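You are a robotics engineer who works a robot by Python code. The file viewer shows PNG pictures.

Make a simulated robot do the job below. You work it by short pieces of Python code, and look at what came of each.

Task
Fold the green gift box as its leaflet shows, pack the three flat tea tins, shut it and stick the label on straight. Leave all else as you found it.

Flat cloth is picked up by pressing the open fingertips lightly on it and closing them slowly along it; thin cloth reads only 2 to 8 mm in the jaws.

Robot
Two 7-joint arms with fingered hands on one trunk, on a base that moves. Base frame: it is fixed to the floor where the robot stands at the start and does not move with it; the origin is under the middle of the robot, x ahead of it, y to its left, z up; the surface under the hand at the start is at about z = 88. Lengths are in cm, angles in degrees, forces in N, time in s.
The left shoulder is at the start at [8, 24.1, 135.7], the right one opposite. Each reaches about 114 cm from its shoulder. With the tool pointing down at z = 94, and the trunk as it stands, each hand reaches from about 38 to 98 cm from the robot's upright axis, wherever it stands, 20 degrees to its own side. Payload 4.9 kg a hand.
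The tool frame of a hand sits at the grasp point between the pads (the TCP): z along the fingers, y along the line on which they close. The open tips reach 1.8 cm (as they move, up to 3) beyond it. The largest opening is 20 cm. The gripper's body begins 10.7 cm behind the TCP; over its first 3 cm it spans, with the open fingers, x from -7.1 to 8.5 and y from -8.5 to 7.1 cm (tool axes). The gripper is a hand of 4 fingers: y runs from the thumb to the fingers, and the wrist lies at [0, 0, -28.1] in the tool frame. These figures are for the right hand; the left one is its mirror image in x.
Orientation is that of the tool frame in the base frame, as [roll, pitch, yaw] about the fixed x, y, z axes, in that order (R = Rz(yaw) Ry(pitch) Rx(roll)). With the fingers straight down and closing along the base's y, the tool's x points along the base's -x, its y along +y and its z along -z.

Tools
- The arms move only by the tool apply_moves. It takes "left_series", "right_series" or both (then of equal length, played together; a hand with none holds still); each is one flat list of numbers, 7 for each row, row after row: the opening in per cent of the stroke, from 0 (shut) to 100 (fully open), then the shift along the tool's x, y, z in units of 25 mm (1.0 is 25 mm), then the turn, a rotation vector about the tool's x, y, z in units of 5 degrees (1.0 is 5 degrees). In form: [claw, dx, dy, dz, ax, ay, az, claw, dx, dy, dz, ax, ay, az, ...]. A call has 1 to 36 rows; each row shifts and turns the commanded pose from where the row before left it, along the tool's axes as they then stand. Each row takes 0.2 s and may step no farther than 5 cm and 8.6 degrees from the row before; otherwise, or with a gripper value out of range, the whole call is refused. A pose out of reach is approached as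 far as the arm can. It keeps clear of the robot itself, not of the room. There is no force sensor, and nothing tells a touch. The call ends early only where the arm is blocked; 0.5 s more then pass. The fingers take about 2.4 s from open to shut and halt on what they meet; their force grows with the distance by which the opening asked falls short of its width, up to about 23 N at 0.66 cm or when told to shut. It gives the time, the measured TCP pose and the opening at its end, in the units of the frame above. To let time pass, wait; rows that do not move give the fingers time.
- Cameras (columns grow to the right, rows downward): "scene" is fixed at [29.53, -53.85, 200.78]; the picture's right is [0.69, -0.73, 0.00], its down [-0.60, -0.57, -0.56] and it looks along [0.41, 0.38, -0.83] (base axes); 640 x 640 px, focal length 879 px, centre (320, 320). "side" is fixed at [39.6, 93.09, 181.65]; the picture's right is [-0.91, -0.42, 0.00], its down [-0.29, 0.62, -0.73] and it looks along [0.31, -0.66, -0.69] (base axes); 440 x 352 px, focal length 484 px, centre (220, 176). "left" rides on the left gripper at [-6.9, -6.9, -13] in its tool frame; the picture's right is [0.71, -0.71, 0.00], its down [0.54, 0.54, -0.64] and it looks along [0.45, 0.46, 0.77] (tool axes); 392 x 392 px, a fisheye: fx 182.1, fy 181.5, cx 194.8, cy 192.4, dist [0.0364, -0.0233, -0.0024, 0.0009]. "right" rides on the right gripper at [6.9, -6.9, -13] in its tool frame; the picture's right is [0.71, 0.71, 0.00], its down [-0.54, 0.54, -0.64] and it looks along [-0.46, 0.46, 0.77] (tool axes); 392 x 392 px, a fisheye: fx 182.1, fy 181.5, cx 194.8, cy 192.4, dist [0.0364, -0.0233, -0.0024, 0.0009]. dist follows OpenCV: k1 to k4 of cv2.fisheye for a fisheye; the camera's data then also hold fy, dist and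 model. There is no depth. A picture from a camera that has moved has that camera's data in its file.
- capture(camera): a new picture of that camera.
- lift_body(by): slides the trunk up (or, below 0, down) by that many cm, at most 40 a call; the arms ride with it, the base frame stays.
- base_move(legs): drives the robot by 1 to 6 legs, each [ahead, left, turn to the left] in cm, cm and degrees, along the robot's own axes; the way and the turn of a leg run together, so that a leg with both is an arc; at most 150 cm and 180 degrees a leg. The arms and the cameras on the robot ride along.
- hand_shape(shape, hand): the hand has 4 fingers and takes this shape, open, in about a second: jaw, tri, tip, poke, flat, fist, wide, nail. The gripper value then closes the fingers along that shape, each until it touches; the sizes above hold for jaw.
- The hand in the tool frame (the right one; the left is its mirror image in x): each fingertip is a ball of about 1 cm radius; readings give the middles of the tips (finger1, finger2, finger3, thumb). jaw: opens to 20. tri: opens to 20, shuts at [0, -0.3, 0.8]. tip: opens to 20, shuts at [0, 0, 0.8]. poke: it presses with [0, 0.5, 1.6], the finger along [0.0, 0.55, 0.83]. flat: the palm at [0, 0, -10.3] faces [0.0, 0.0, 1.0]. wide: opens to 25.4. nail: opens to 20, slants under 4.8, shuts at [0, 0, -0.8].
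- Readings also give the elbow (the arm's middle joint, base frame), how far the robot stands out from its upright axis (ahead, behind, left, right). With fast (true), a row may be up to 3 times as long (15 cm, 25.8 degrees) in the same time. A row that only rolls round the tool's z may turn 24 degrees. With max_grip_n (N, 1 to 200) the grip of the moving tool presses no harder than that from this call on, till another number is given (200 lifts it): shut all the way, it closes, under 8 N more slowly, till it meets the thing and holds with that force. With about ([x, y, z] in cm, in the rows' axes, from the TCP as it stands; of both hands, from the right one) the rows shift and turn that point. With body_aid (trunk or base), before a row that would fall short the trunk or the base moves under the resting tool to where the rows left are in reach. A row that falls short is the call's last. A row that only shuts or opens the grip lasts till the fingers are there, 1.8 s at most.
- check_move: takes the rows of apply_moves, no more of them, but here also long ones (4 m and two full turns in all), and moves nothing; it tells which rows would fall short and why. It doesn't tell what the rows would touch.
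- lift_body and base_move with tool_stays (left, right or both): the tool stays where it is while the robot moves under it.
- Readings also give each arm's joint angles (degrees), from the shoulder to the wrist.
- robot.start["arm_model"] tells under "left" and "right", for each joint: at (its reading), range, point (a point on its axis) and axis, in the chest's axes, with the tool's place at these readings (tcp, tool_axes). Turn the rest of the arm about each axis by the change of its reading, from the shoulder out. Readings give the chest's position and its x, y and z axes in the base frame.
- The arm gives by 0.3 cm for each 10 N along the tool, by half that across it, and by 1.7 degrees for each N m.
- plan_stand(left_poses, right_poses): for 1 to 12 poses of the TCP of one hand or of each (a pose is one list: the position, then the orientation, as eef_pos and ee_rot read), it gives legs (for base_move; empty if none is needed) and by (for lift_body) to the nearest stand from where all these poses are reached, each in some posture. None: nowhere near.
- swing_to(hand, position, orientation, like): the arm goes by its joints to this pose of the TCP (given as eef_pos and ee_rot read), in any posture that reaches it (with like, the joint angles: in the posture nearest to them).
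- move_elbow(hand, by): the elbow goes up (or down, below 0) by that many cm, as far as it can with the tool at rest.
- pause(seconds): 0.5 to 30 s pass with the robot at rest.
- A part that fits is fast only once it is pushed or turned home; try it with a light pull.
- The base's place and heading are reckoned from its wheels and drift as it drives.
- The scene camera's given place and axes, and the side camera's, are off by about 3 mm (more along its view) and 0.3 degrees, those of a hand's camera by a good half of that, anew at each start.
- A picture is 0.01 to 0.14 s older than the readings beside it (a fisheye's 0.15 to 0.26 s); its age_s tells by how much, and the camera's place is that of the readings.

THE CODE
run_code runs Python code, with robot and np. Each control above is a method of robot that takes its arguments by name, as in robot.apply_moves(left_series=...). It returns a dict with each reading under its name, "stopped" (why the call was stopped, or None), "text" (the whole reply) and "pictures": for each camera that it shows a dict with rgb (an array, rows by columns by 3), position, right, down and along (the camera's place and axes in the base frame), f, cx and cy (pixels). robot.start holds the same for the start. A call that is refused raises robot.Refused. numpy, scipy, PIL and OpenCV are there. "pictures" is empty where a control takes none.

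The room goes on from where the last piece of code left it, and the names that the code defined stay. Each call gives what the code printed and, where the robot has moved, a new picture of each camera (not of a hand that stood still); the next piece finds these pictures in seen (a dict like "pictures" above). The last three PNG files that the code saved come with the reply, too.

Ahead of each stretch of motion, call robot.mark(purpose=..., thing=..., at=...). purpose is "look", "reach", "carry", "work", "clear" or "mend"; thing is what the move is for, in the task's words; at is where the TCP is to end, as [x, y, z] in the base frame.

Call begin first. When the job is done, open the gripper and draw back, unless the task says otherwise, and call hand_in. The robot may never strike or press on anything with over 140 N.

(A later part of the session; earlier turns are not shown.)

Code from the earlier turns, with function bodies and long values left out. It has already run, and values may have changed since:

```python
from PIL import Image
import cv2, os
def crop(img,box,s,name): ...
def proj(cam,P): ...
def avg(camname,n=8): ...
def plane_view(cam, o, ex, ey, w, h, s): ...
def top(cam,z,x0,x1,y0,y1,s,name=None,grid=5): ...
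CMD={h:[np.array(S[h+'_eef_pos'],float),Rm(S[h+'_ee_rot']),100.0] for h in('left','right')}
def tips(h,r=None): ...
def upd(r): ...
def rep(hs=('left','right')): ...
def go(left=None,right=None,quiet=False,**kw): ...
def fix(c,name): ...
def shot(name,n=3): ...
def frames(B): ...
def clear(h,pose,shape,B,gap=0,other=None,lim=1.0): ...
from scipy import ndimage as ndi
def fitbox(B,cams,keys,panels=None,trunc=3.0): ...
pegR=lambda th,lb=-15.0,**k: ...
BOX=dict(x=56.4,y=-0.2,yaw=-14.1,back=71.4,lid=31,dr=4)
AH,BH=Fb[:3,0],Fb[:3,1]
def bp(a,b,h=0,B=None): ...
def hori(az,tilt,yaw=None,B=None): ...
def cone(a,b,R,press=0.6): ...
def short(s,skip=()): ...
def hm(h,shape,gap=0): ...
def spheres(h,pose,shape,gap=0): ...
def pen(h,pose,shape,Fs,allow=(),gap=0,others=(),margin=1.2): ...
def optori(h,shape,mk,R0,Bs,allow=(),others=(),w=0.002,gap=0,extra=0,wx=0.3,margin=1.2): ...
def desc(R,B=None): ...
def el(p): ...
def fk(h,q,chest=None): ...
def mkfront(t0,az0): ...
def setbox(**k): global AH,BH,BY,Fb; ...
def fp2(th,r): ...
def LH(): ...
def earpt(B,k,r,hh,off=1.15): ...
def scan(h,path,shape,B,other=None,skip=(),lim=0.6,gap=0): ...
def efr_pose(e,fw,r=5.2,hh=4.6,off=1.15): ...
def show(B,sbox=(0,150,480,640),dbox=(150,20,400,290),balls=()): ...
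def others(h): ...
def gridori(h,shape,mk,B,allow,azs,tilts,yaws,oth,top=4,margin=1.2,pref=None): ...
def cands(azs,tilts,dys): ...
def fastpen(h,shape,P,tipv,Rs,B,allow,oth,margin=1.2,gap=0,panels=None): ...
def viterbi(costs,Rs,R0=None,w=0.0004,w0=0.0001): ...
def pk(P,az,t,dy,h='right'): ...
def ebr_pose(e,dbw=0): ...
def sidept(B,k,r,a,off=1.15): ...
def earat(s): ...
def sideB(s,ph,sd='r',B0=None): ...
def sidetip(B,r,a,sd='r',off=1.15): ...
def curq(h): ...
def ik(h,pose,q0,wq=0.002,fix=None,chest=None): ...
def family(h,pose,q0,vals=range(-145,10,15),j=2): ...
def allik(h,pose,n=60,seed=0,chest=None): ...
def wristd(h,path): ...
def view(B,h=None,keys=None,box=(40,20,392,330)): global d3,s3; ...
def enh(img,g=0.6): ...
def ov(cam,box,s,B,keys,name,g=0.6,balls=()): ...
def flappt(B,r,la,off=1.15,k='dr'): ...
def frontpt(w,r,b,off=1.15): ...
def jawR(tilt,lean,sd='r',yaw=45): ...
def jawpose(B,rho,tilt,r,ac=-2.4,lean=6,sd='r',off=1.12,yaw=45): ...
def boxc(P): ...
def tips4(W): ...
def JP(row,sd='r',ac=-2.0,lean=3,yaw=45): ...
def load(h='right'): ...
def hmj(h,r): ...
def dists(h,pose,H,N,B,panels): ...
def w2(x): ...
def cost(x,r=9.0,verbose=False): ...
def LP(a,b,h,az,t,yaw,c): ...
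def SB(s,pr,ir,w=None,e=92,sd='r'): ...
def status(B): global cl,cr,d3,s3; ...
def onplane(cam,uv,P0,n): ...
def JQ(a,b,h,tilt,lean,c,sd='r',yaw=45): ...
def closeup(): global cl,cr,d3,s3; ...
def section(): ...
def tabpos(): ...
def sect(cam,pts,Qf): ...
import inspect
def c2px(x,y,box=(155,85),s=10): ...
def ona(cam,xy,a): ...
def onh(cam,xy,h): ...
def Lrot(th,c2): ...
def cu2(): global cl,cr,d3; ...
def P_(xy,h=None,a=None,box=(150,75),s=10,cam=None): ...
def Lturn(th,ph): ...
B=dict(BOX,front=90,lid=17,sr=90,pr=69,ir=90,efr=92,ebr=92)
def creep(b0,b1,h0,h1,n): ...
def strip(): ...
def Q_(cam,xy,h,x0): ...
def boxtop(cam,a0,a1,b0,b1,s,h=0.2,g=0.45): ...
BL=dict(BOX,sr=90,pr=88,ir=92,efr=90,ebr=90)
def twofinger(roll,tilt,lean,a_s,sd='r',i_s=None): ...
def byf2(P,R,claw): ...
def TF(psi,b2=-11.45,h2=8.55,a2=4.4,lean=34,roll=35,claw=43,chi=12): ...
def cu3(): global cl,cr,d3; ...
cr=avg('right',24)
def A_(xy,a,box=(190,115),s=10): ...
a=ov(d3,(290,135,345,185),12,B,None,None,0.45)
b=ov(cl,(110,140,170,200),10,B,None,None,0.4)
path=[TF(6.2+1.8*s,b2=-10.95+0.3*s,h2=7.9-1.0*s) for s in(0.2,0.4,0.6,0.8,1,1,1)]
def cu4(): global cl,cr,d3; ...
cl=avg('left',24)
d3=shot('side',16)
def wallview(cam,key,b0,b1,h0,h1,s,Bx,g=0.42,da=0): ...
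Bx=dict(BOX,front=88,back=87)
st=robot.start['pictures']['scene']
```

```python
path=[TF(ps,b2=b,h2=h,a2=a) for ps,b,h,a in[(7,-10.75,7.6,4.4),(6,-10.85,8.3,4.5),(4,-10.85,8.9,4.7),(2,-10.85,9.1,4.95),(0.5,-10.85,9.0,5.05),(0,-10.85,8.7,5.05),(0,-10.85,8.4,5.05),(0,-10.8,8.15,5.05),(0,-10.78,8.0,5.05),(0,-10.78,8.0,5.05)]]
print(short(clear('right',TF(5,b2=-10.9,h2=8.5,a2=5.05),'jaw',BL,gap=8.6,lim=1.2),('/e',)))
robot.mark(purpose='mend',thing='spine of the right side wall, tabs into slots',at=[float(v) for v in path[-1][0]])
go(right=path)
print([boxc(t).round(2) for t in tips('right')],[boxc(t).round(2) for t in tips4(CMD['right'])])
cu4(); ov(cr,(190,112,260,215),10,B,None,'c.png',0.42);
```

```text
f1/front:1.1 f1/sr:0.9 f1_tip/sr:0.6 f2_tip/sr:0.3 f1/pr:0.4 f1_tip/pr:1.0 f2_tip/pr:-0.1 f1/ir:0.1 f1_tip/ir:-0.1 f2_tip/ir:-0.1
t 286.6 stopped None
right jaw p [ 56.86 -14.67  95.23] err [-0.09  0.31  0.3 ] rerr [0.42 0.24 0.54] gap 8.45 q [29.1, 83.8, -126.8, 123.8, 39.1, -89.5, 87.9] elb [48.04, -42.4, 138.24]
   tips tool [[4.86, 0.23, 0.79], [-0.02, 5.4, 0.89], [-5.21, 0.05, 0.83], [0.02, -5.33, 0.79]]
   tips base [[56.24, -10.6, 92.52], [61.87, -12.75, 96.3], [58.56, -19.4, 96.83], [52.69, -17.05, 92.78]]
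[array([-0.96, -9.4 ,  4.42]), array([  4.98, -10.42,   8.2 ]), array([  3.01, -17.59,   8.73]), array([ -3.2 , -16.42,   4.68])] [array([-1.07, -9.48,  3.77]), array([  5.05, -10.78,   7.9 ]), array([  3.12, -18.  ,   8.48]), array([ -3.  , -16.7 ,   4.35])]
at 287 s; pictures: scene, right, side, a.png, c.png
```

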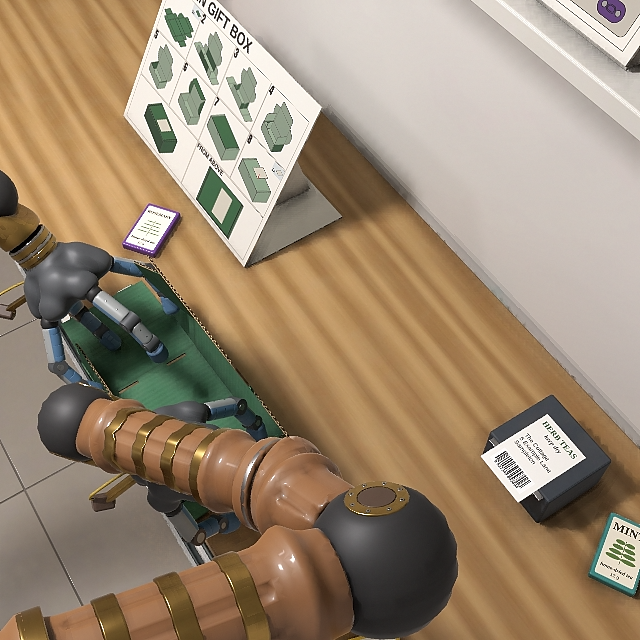

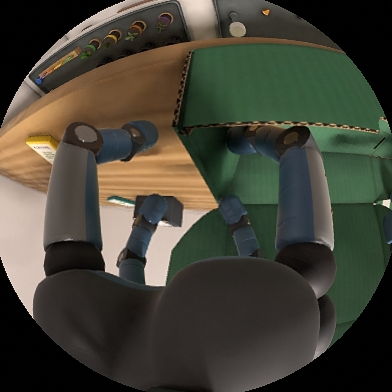

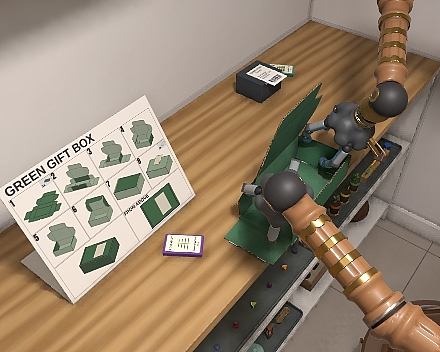

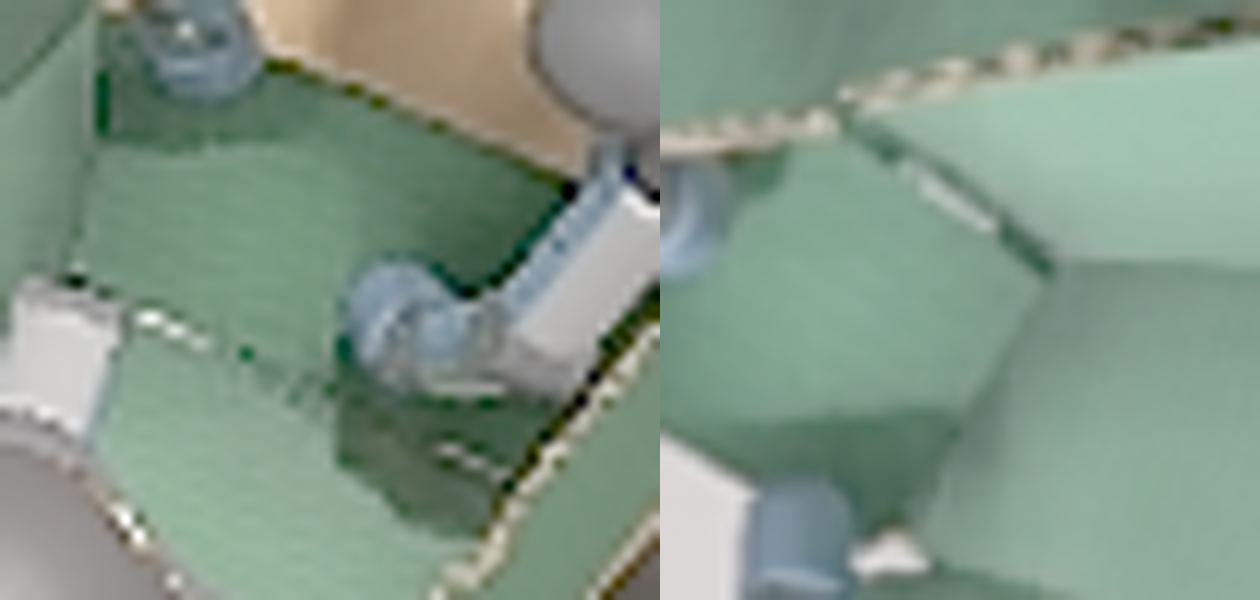

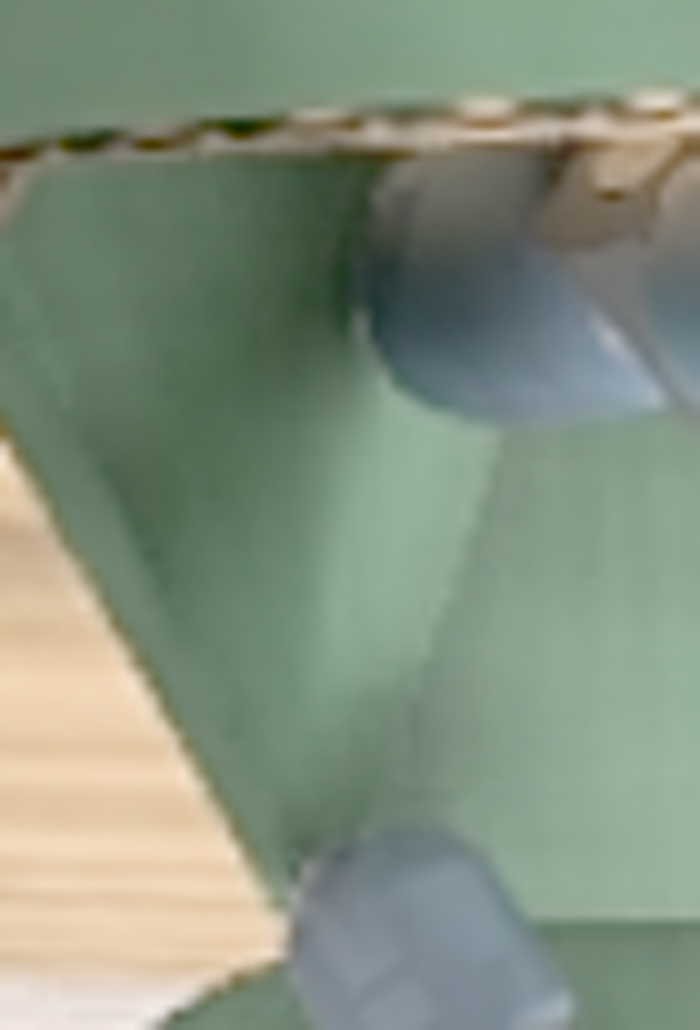

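```python
path=[TF(ps,b2=b,h2=h,a2=5.0) for ps,b,h in[(-1,-10.85,8.5),(-2,-11.05,8.9),(-3,-11.25,8.95),(-3,-11.3,8.7),(-3,-11.3,8.45),(-3,-11.3,8.3)]]
robot.mark(purpose='mend',thing='spine of the right side wall, tabs into slots',at=[float(v) for v in path[-1][0]])
go(right=path)
print([boxc(t).round(2) for t in tips('right')],[boxc(t).round(2) for t in tips4(CMD['right'])])
cu4(); ov(cr,(170,112,260,215),10,B,None,'c.png',0.42);
```

```text
t 288.7 stopped None
right jaw p [ 56.65 -15.29  95.64] err [-0.06 -0.06  0.41] rerr [ 0.56 -0.4  -0.25] gap 8.55 q [29.3, 83.5, -125.9, 123.8, 40.5, -91.4, 90.6] elb [48.06, -42.73, 138.31]
   tips tool [[5.21, -0.01, 0.77], [-0.29, 5.15, 0.71], [-5.21, 0.05, 0.83], [0.02, -5.33, 0.79]]
   tips base [[56.05, -10.95, 92.72], [61.51, -13.97, 96.95], [58.01, -20.13, 97.24], [52.36, -17.39, 93.14]]
[array([-1.08, -9.78,  4.62]), array([  4.87, -11.69,   8.85]), array([  2.62, -18.41,   9.14]), array([ -3.46, -16.81,   5.04])] [array([-1.04, -9.68,  4.07]), array([  5. , -11.3,   8.2]), array([  2.7 , -18.41,   8.78]), array([ -3.35, -16.79,   4.65])]
at 289 s; pictures: scene, right, side, a.png, c.png
```

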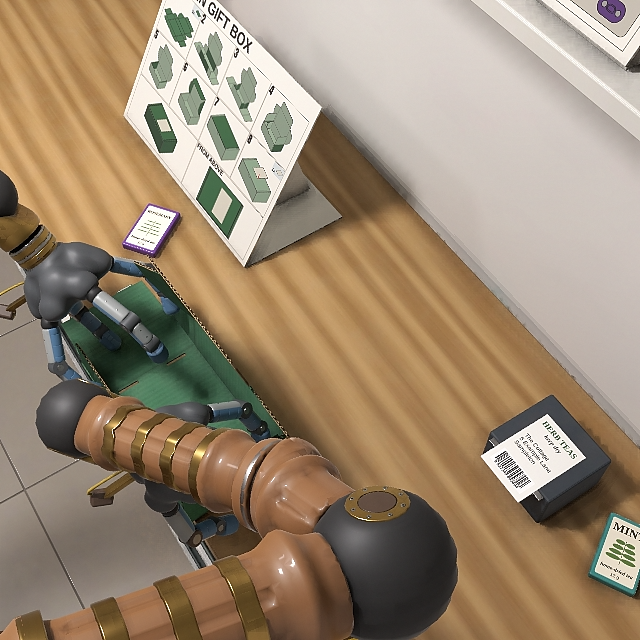

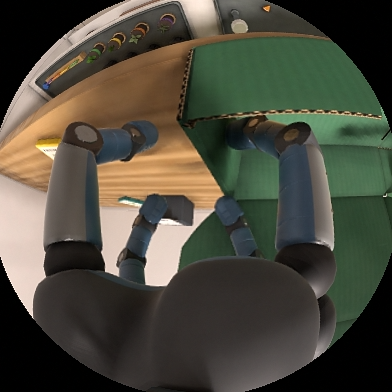

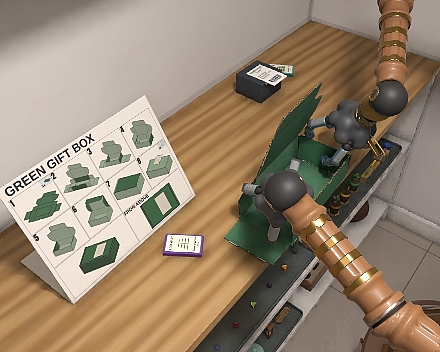

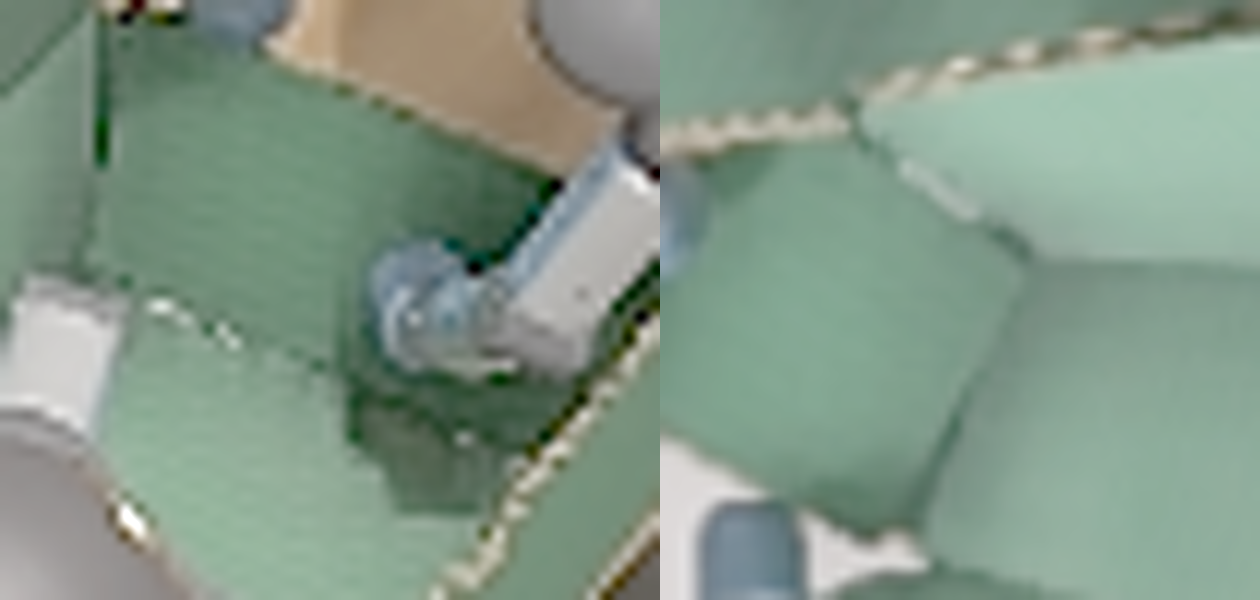

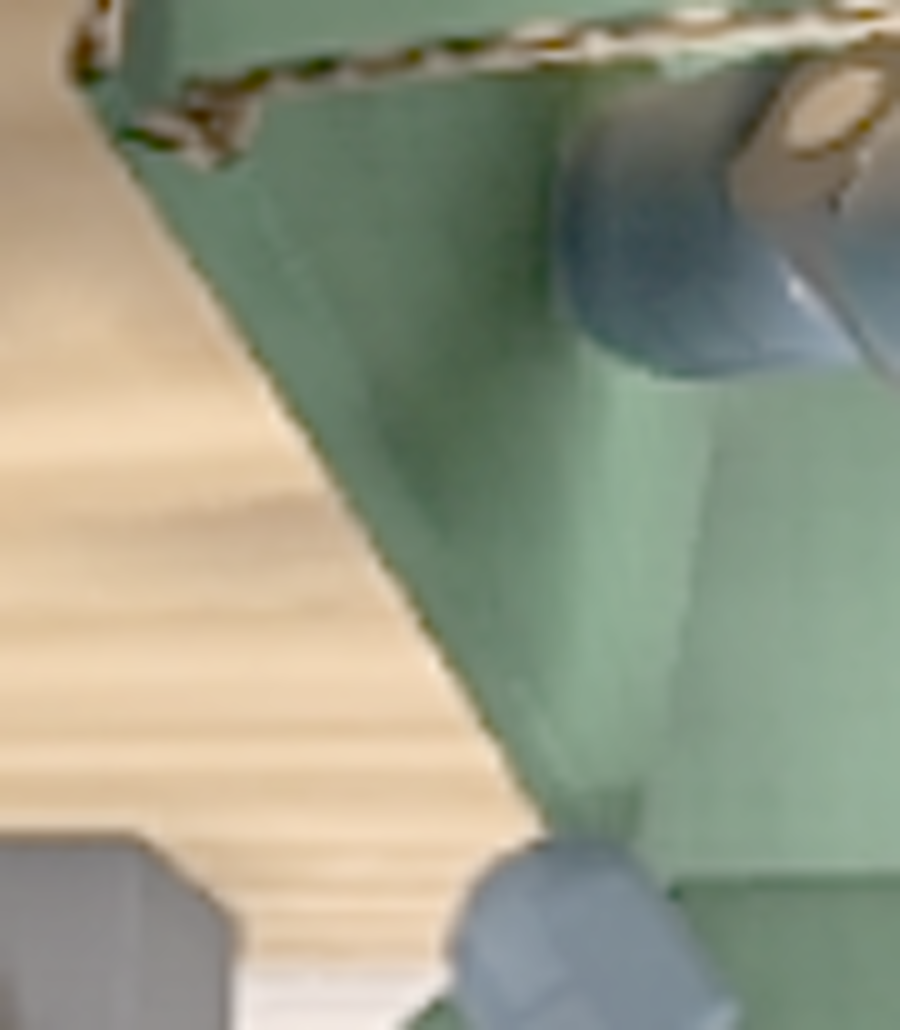

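```python
cA=avg('right',12); dA=shot('side',12); lA=avg('left',12)
path=[TF(-3-1.5*s,b2=-11.3+0.35*s,h2=8.3-1.0*s,a2=5.0+0.2*s) for s in(0.25,0.5,0.75,1,1)]
robot.mark(purpose='work',thing='spine of the right side wall',at=[float(v) for v in path[-1][0]])
go(right=path)
print([boxc(t).round(2) for t in tips('right')],[boxc(t).round(2) for t in tips4(CMD['right'])])
cu4(); Image.fromarray(np.hstack([ov(c,(168,105,218,150),13,B,None,None,0.42) for c in(cA,cr)])).save('b.png'); ov(cr,(165,105,260,215),9,B,None,'c.png',0.42);
```

```text
t 290.2 stopped None
right jaw p [ 56.78 -14.8   95.4 ] err [-0.16 -0.01  1.17] rerr [ 0.58 -2.33 -0.22] gap 8.56 q [28.4, 82.2, -126.0, 122.9, 39.0, -92.9, 92.7] elb [48.23, -42.33, 136.98]
   tips tool [[5.36, -0.08, 0.81], [-0.6, 5.12, 0.75], [-5.21, 0.05, 0.83], [0.02, -5.33, 0.79]]
   tips base [[56.33, -10.35, 92.34], [61.67, -13.91, 96.97], [57.97, -19.67, 97.04], [52.53, -16.78, 92.76]]
[array([-0.92, -9.13,  4.24]), array([  5.  , -11.6 ,   8.87]), array([  2.48, -17.97,   8.94]), array([ -3.41, -16.18,   4.66])] [array([-0.8 , -9.17,  3.07]), array([  5.2 , -10.95,   7.2 ]), array([  2.71, -18.  ,   7.78]), array([ -3.29, -16.22,   3.65])]
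at 290 s; pictures: scene, right, side, a.png, b.png, c.png
```

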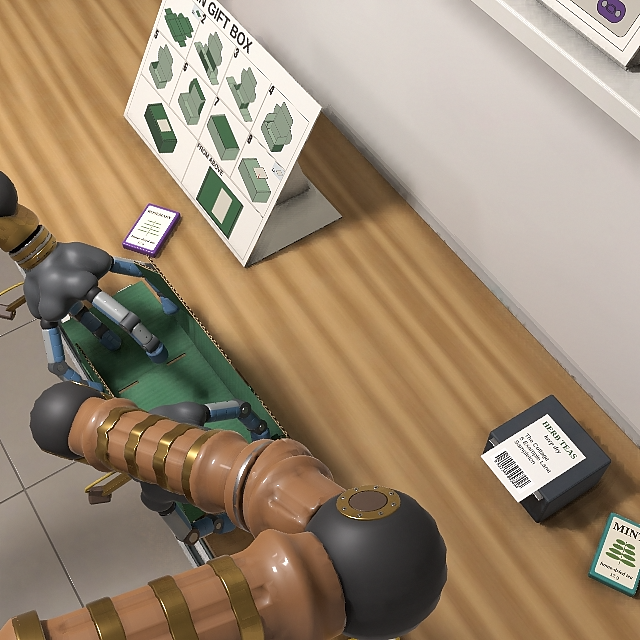

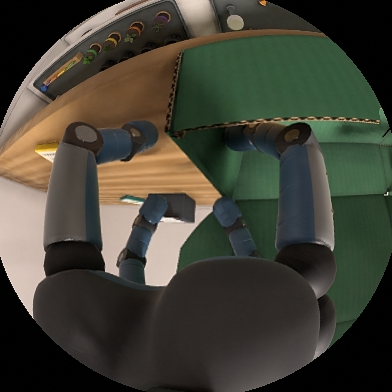

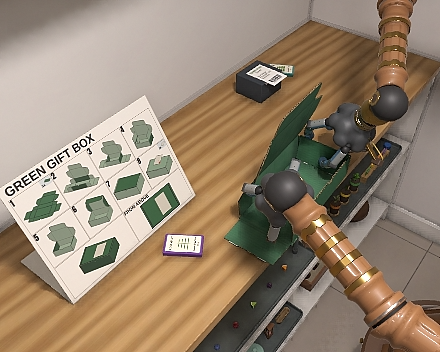

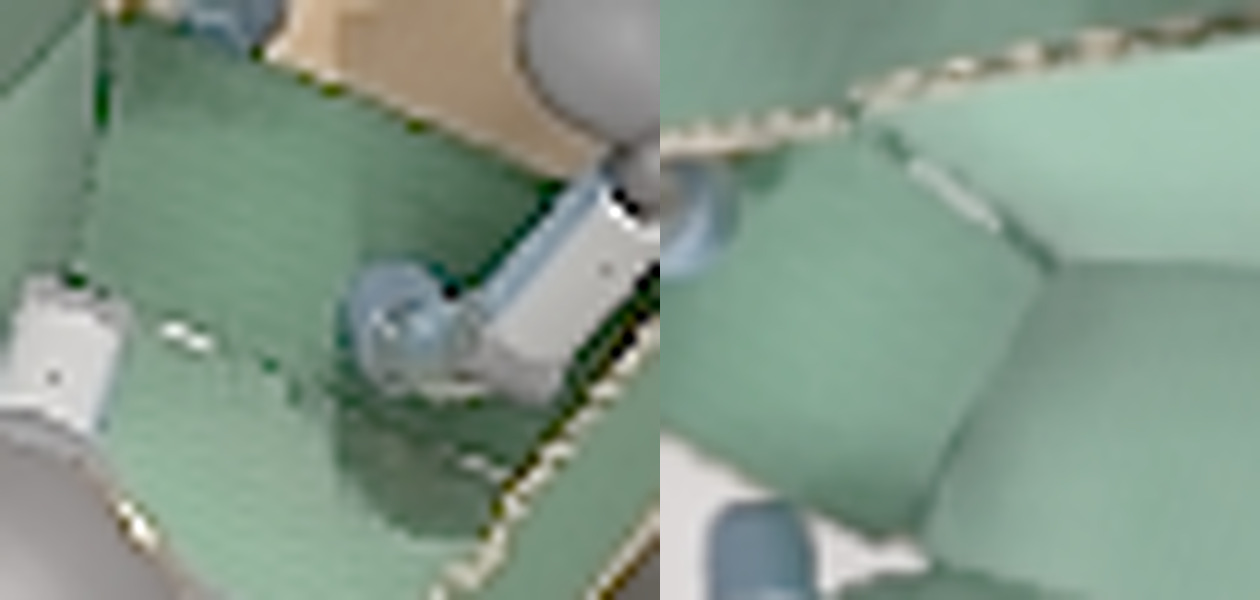

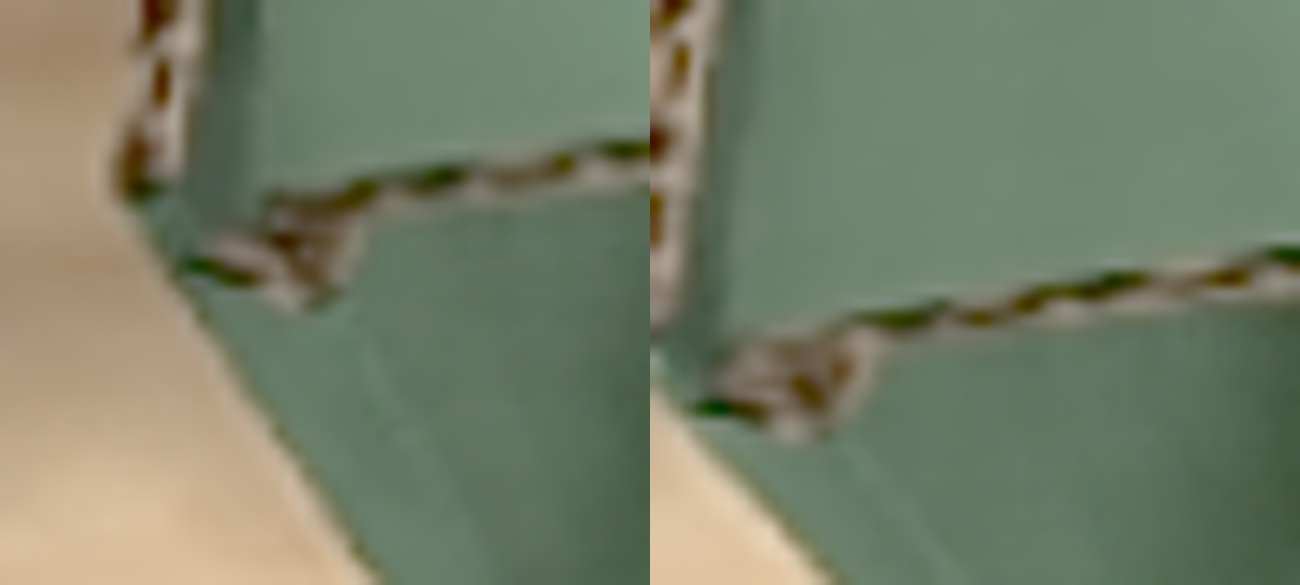

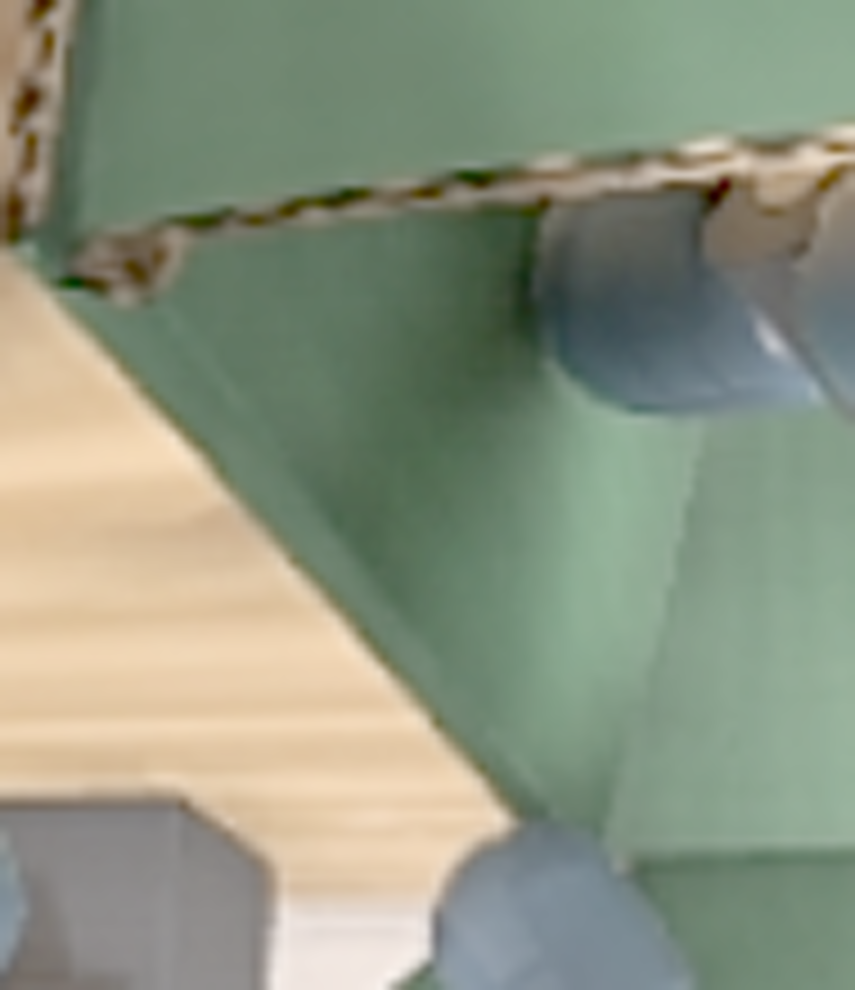

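```python
cB,dB,lB=cr,d3,cl
robot.mark(purpose='work',thing='spine of the right side wall, holding the crease',at=[float(v) for v in CMD['right'][0]])
upd(robot.pause(seconds=20)); rep(['right'])
print([boxc(t).round(2) for t in tips('right')])
cu4(); Image.fromarray(np.hstack([ov(c,(160,115,210,150),13,B,None,None,0.42) for c in(cB,cr)])).save('b.png')
Image.fromarray(np.hstack([ov(c,(120,140,160,180),12,B,None,None,0.4) for c in(lA,lB,cl)])).save('c.png')
```

```text
t 310.2 stopped None
right jaw p [ 56.98 -15.07  94.52] err [ 0.04 -0.28  0.29] rerr [ 0.4  -0.17 -1.18] gap 8.55 q [28.7, 81.9, -125.5, 121.5, 41.0, -92.0, 91.4] elb [48.16, -42.29, 136.89]
   tips tool [[5.36, -0.08, 0.81], [0.01, 5.29, 0.79], [-5.21, 0.05, 0.83], [0.02, -5.33, 0.79]]
   tips base [[56.49, -10.62, 91.47], [62.02, -13.67, 95.65], [58.15, -19.96, 96.13], [52.6, -16.99, 92.04]]
[array([-0.71, -9.37,  3.37]), array([  5.3 , -11.3 ,   7.55]), array([  2.71, -18.22,   8.03]), array([ -3.3 , -16.37,   3.94])]
at 310 s; pictures: scene, right, left, side, a.png, b.png, c.png
```

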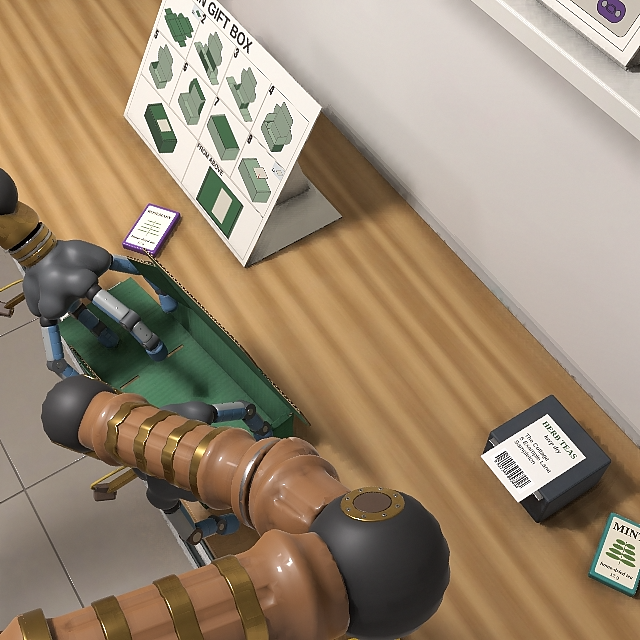

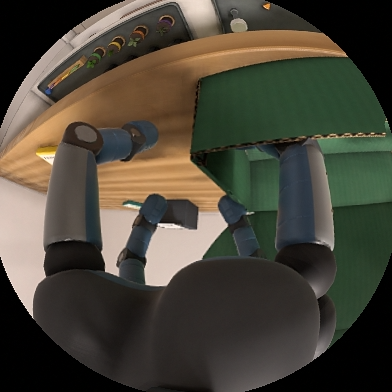

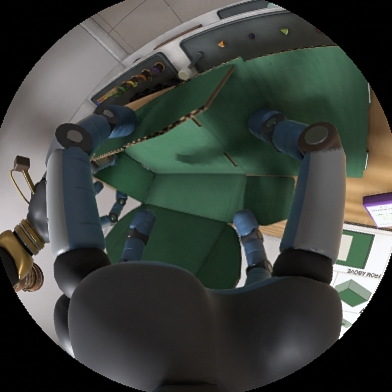

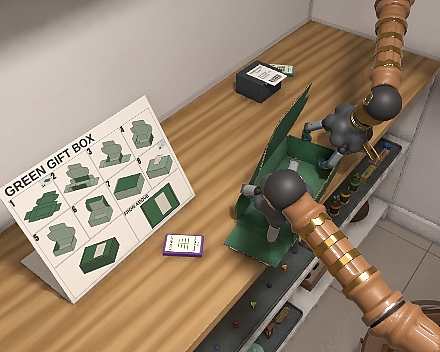

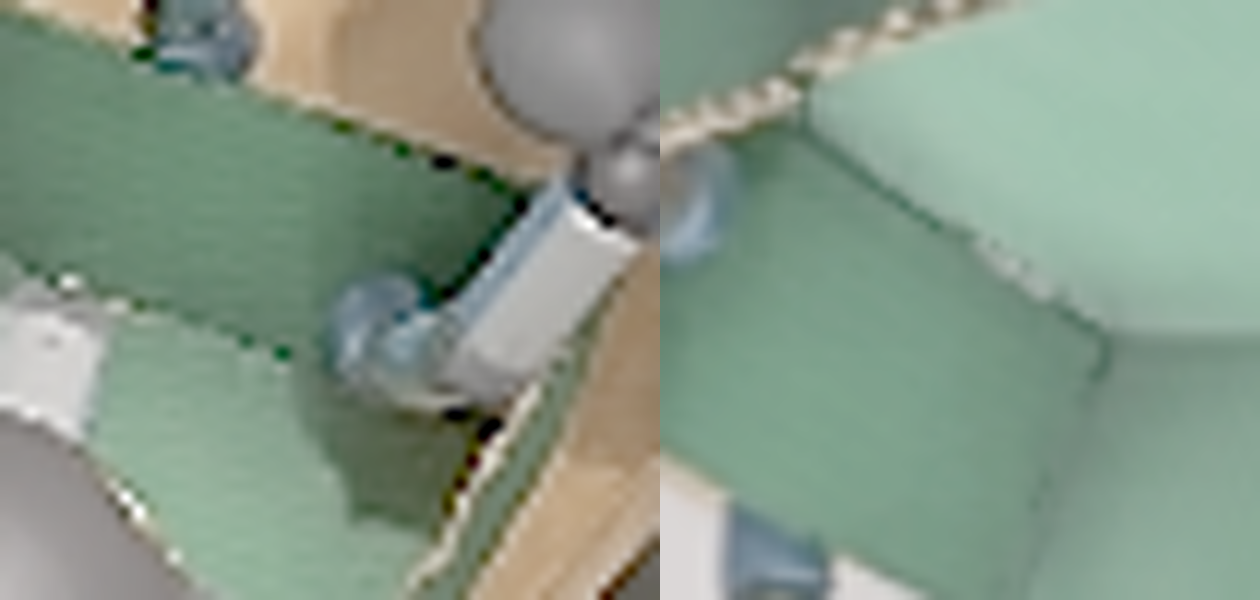

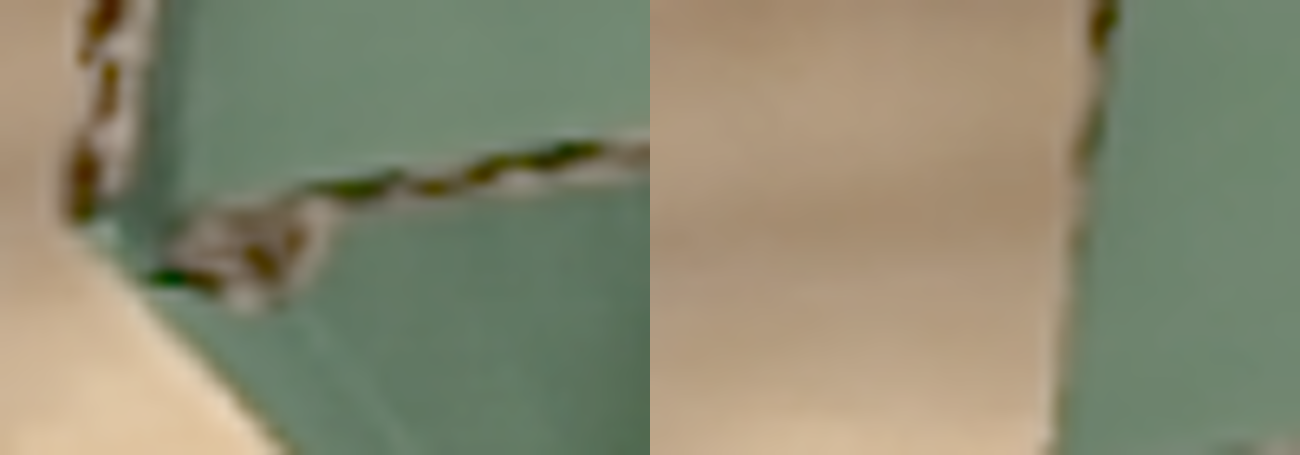

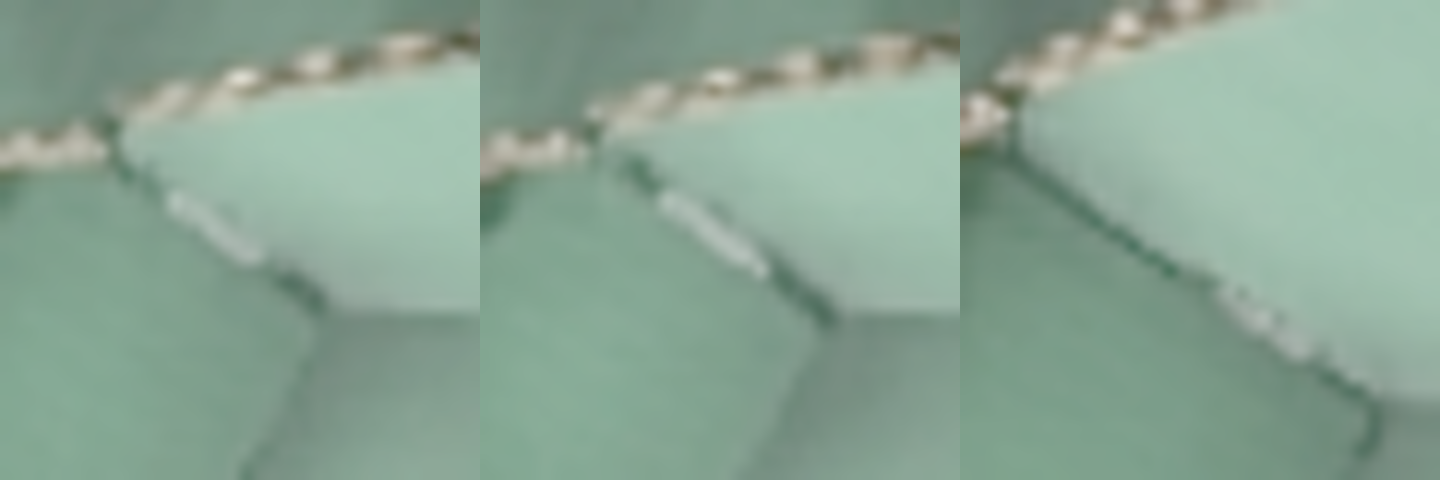

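```python
s3=shot('scene',5); d3=shot('side',8); rep()
B=dict(BL,pr=66,ir=105,front=89); B['yaw']=-6; c_=bp(1.7,0); B['x'],B['y']=float(c_[0]),float(c_[1])
B=fitbox(B,[s3,d3],['x','y','yaw'],['il','sl','back'],trunc=1.5)
B=fitbox(B,[s3,d3],['back'],['ebl'],trunc=1.0)
B=fitbox(B,[s3,d3],['lid'],['tuck','dr'],trunc=1.5)
B=fitbox(B,[s3,d3],['front'],['front','efl'],trunc=1.0); print(B)
show(B,(0,230,330,560),(200,70,400,290))
ov(cr,(170,70,290,230),7,B,None,'c.png',0.42);
```

```text
t 310.2 stopped None
left jaw p [60.59 12.1  94.69] err [-0.09  0.23  0.99] rerr [ 2.8  -0.16 -0.37] gap 14.19 q [73.5, 33.7, -91.0, 110.2, -117.0, 78.1, 124.8] elb [19.18, 46.88, 108.47]
   tips tool [[-7.9, 0.04, 0.83], [-0.03, 7.75, 0.87], [7.78, 0.0, 0.84], [0.03, -7.65, 0.86]]
   tips base [[52.93, 10.59, 93.2], [60.92, 5.5, 98.83], [68.4, 12.54, 94.89], [60.54, 17.57, 89.27]]
right jaw p [ 56.98 -15.07  94.52] err [ 0.04 -0.28  0.29] rerr [ 0.4  -0.17 -1.18] gap 8.55 q [28.7, 81.9, -125.5, 121.5, 41.0, -92.0, 91.4] elb [48.16, -42.29, 136.89]
   tips tool [[5.36, -0.08, 0.81], [0.01, 5.29, 0.79], [-5.21, 0.05, 0.83], [0.02, -5.33, 0.79]]
   tips base [[56.49, -10.62, 91.47], [62.02, -13.67, 95.65], [58.15, -19.96, 96.13], [52.6, -16.99, 92.04]]
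{'x': 62.19, 'y': -1.71, 'yaw': -2.23, 'back': 95.41, 'lid': 15.42, 'dr': 4, 'front': 81.38, 'efr': 90, 'ebr': 90, 'sr': 90, 'pr': 66, 'ir': 105, 'dl': 17, 'efl': 3}
at 310 s; pictures: a.png, b.png, c.png
```

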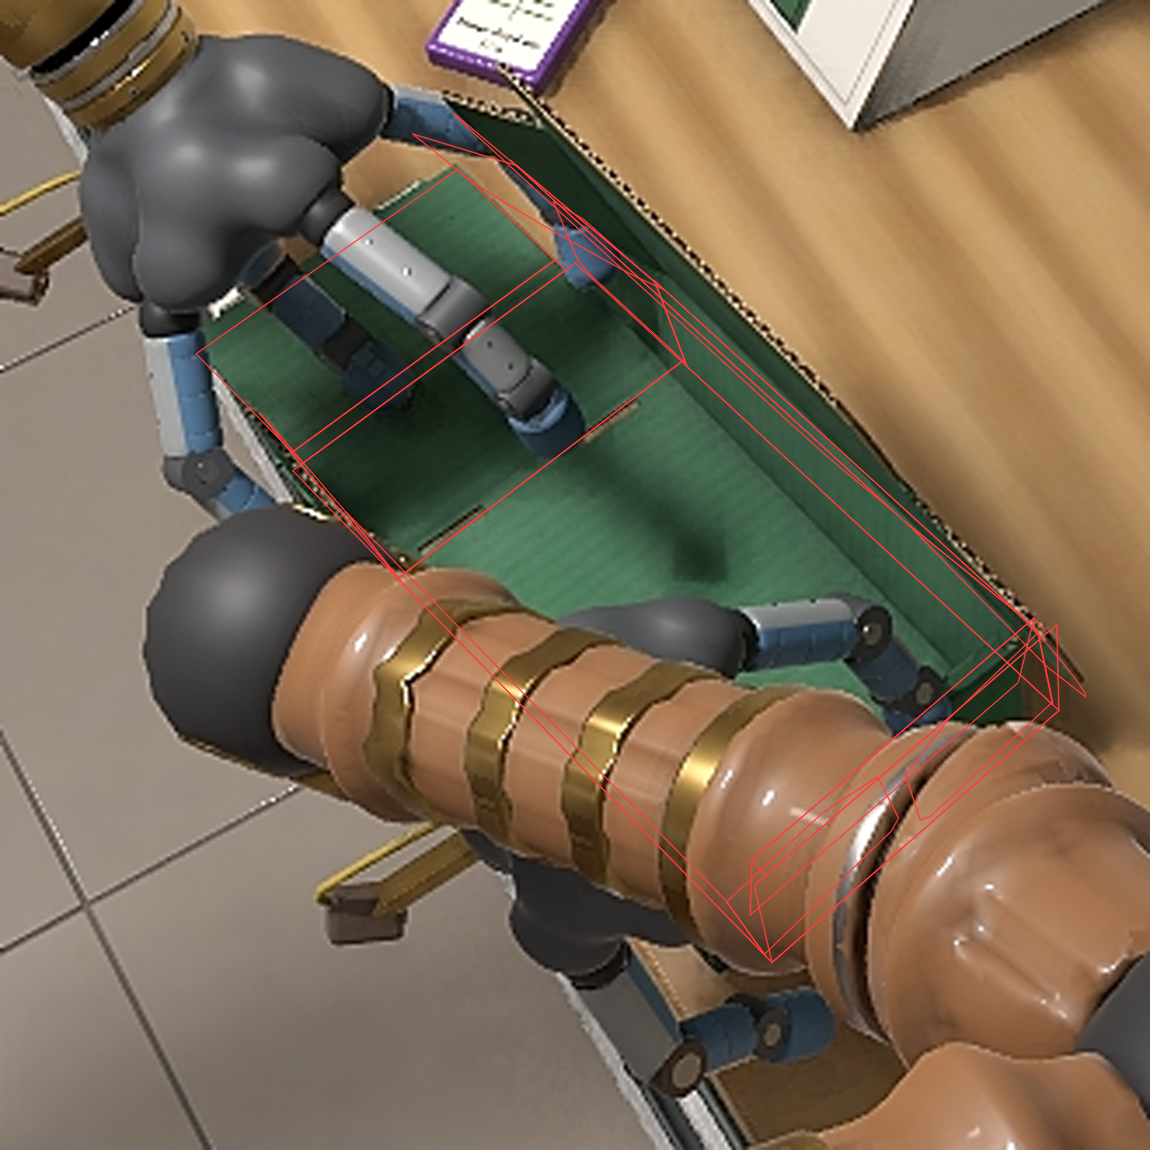

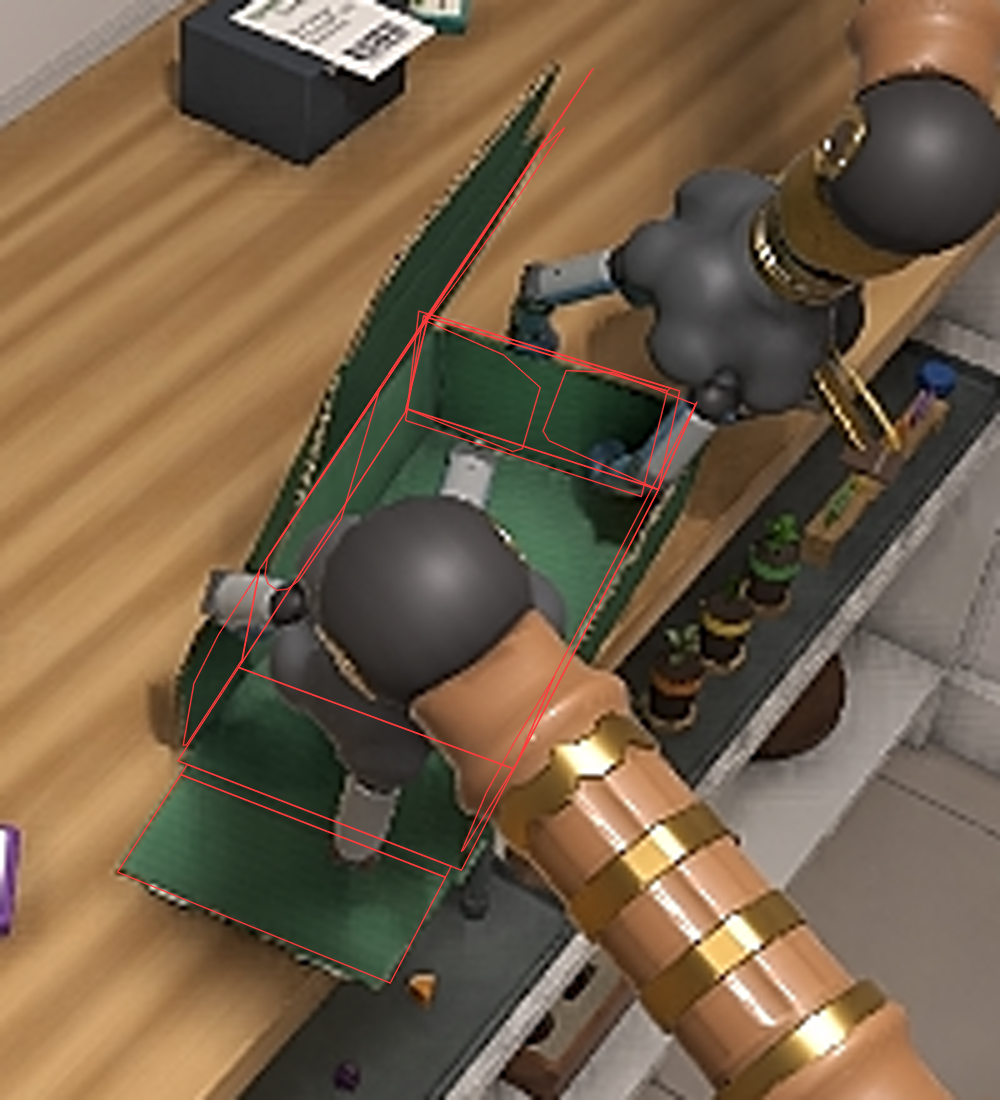

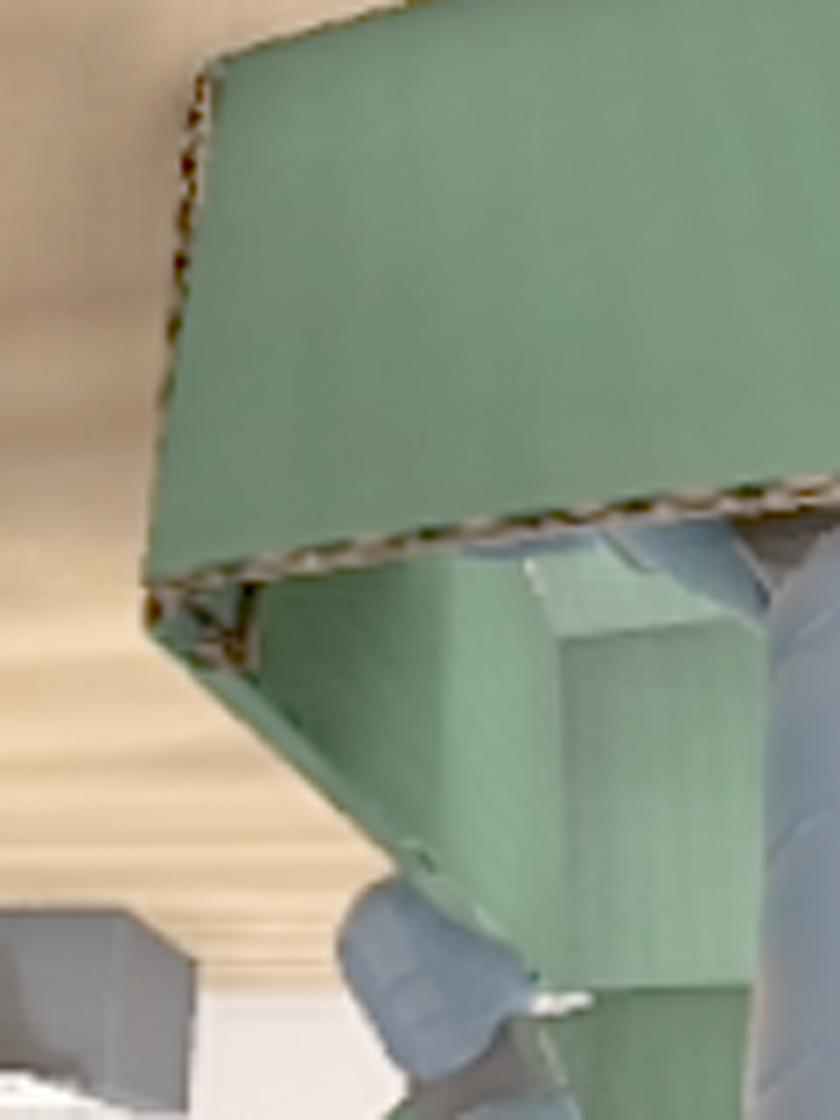

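```python
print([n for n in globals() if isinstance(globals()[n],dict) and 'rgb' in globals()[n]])
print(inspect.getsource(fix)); 
st=fix(dict(robot.start['pictures']['scene']),'scene')
B0=fitbox(dict(x=73.5,y=-5,yaw=-5),[st],['x','y','yaw'],['il','sl','front','efl','ebl','efr','sr','ir'],trunc=8) if False else None
for n in('sc0','s0','S0','scene0'):
    if n in globals(): print(n)
im=top(st,88.2,50,95,-20,30,22,'a.png')
```

```text
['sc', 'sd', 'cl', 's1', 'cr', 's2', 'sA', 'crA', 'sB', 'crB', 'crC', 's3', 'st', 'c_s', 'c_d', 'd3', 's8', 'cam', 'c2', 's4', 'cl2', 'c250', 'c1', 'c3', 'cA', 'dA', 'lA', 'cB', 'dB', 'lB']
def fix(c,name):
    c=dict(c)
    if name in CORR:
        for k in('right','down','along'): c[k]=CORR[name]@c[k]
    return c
at 310 s; pictures: a.png
```

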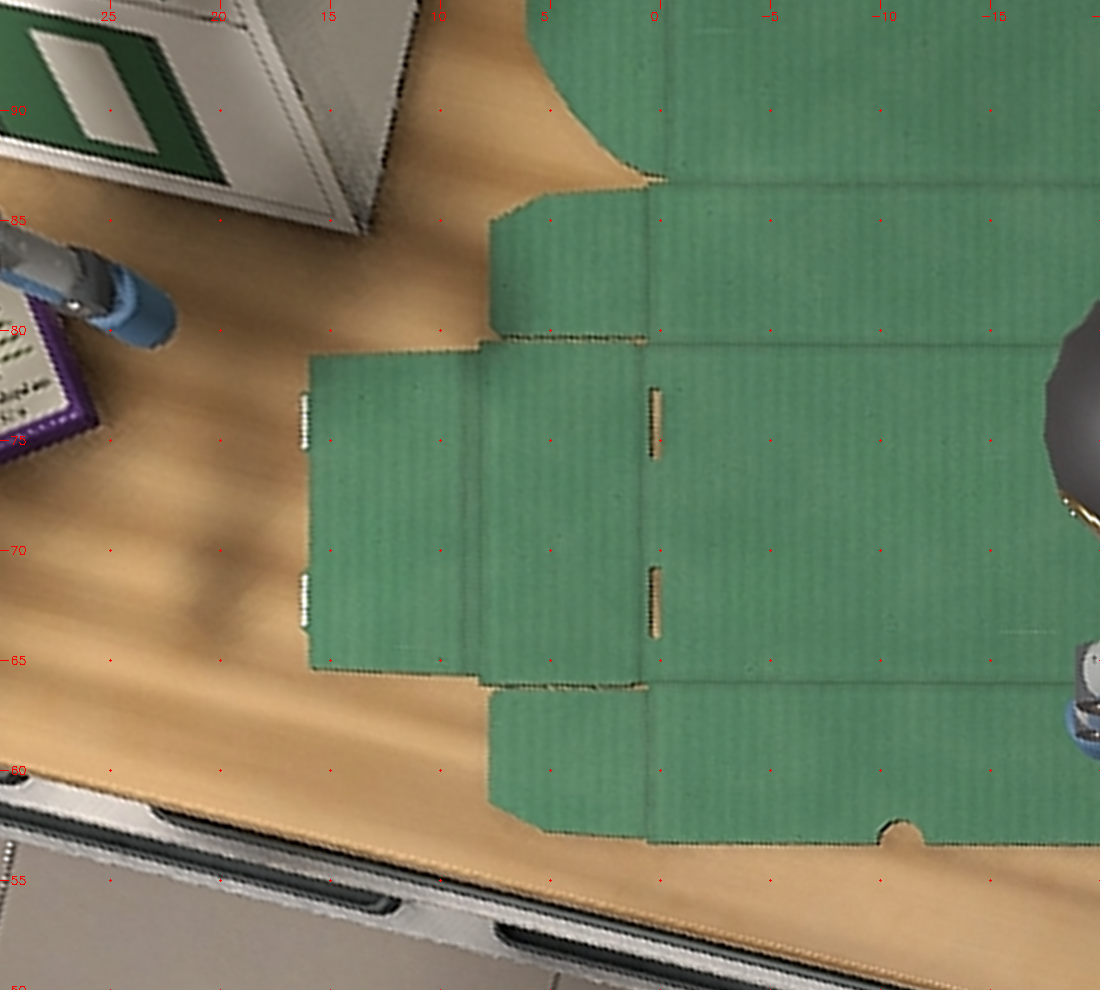

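```python
import matplotlib; matplotlib.use('Agg'); import matplotlib.pyplot as plt
def prof(cam,P0,d,L,w,W,n=None):
    t=np.arange(0,L,0.02); u=np.linspace(-W/2,W/2,max(3,int(W*15)))
    P=np.array(P0)+t[:,None,None]*np.array(d)+u[None,:,None]*np.array(w)
    uv=proj(cam,P.reshape(-1,3)); out=np.stack([ndi.map_coordinates(cam['rgb'][...,k].astype(float),[uv[:,1],uv[:,0]],order=3) for k in range(3)],-1)
    return t,out.reshape(len(t),len(u),3).mean(1)
try:
    fig,ax=plt.subplots(4,1,figsize=(13,11))
    t,v=prof(st,[75.8,-1.5,88.2],[0,1,0],19,[1,0,0],2); ax[0].plot(t-1.5,v[:,0],'r',t-1.5,v[:,1],'g')
    t,v=prof(st,[71.7,-1.5,88.2],[0,1,0],19,[1,0,0],4); ax[0].plot(t-1.5,v[:,0],'r:',t-1.5,v[:,1],'g:')
    t,v=prof(st,[60.5,-1.5,88.2],[0,1,0],19,[1,0,0],4); ax[1].plot(t-1.5,v[:,0],'r',t-1.5,v[:,1],'g')
    ax[0].set_xticks(np.arange(-1,18,1)); ax[1].set_xticks(np.arange(-1,18,1))
    for y,c in[(-2,'k'),(1.2,'r'),(3,'b'),(4.8,'m')]:
        t,v=prof(st,[55.5,y,88.2],[1,0,0],9.5,[0,1,0],0.8); ax[2].plot(t+55.5,v[:,1]-v[:,0],c)
        t,v=prof(st,[78.5,y,88.2],[1,0,0],9.5,[0,1,0],0.8); ax[3].plot(t+78.5,v[:,1]-(v[:,0] if y>0 else 80),c)
    for a in ax: a.grid()
    ax[2].set_xticks(np.arange(55.5,65,.5)); ax[3].set_xticks(np.arange(78.5,88,.5))
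    plt.tight_layout(); plt.savefig('a.png',dpi=90)
except Exception as e: print(e)
```

```text
Traceback (most recent call last):
  File "code163", line 1, in <module>
    import matplotlib; matplotlib.use('Agg'); import matplotlib.pyplot as plt
    ^^^^^^^^^^^^^^^^^
ModuleNotFoundError: No module named 'matplotlib'
at 310 s; pictures: none, as the robot has not moved
```

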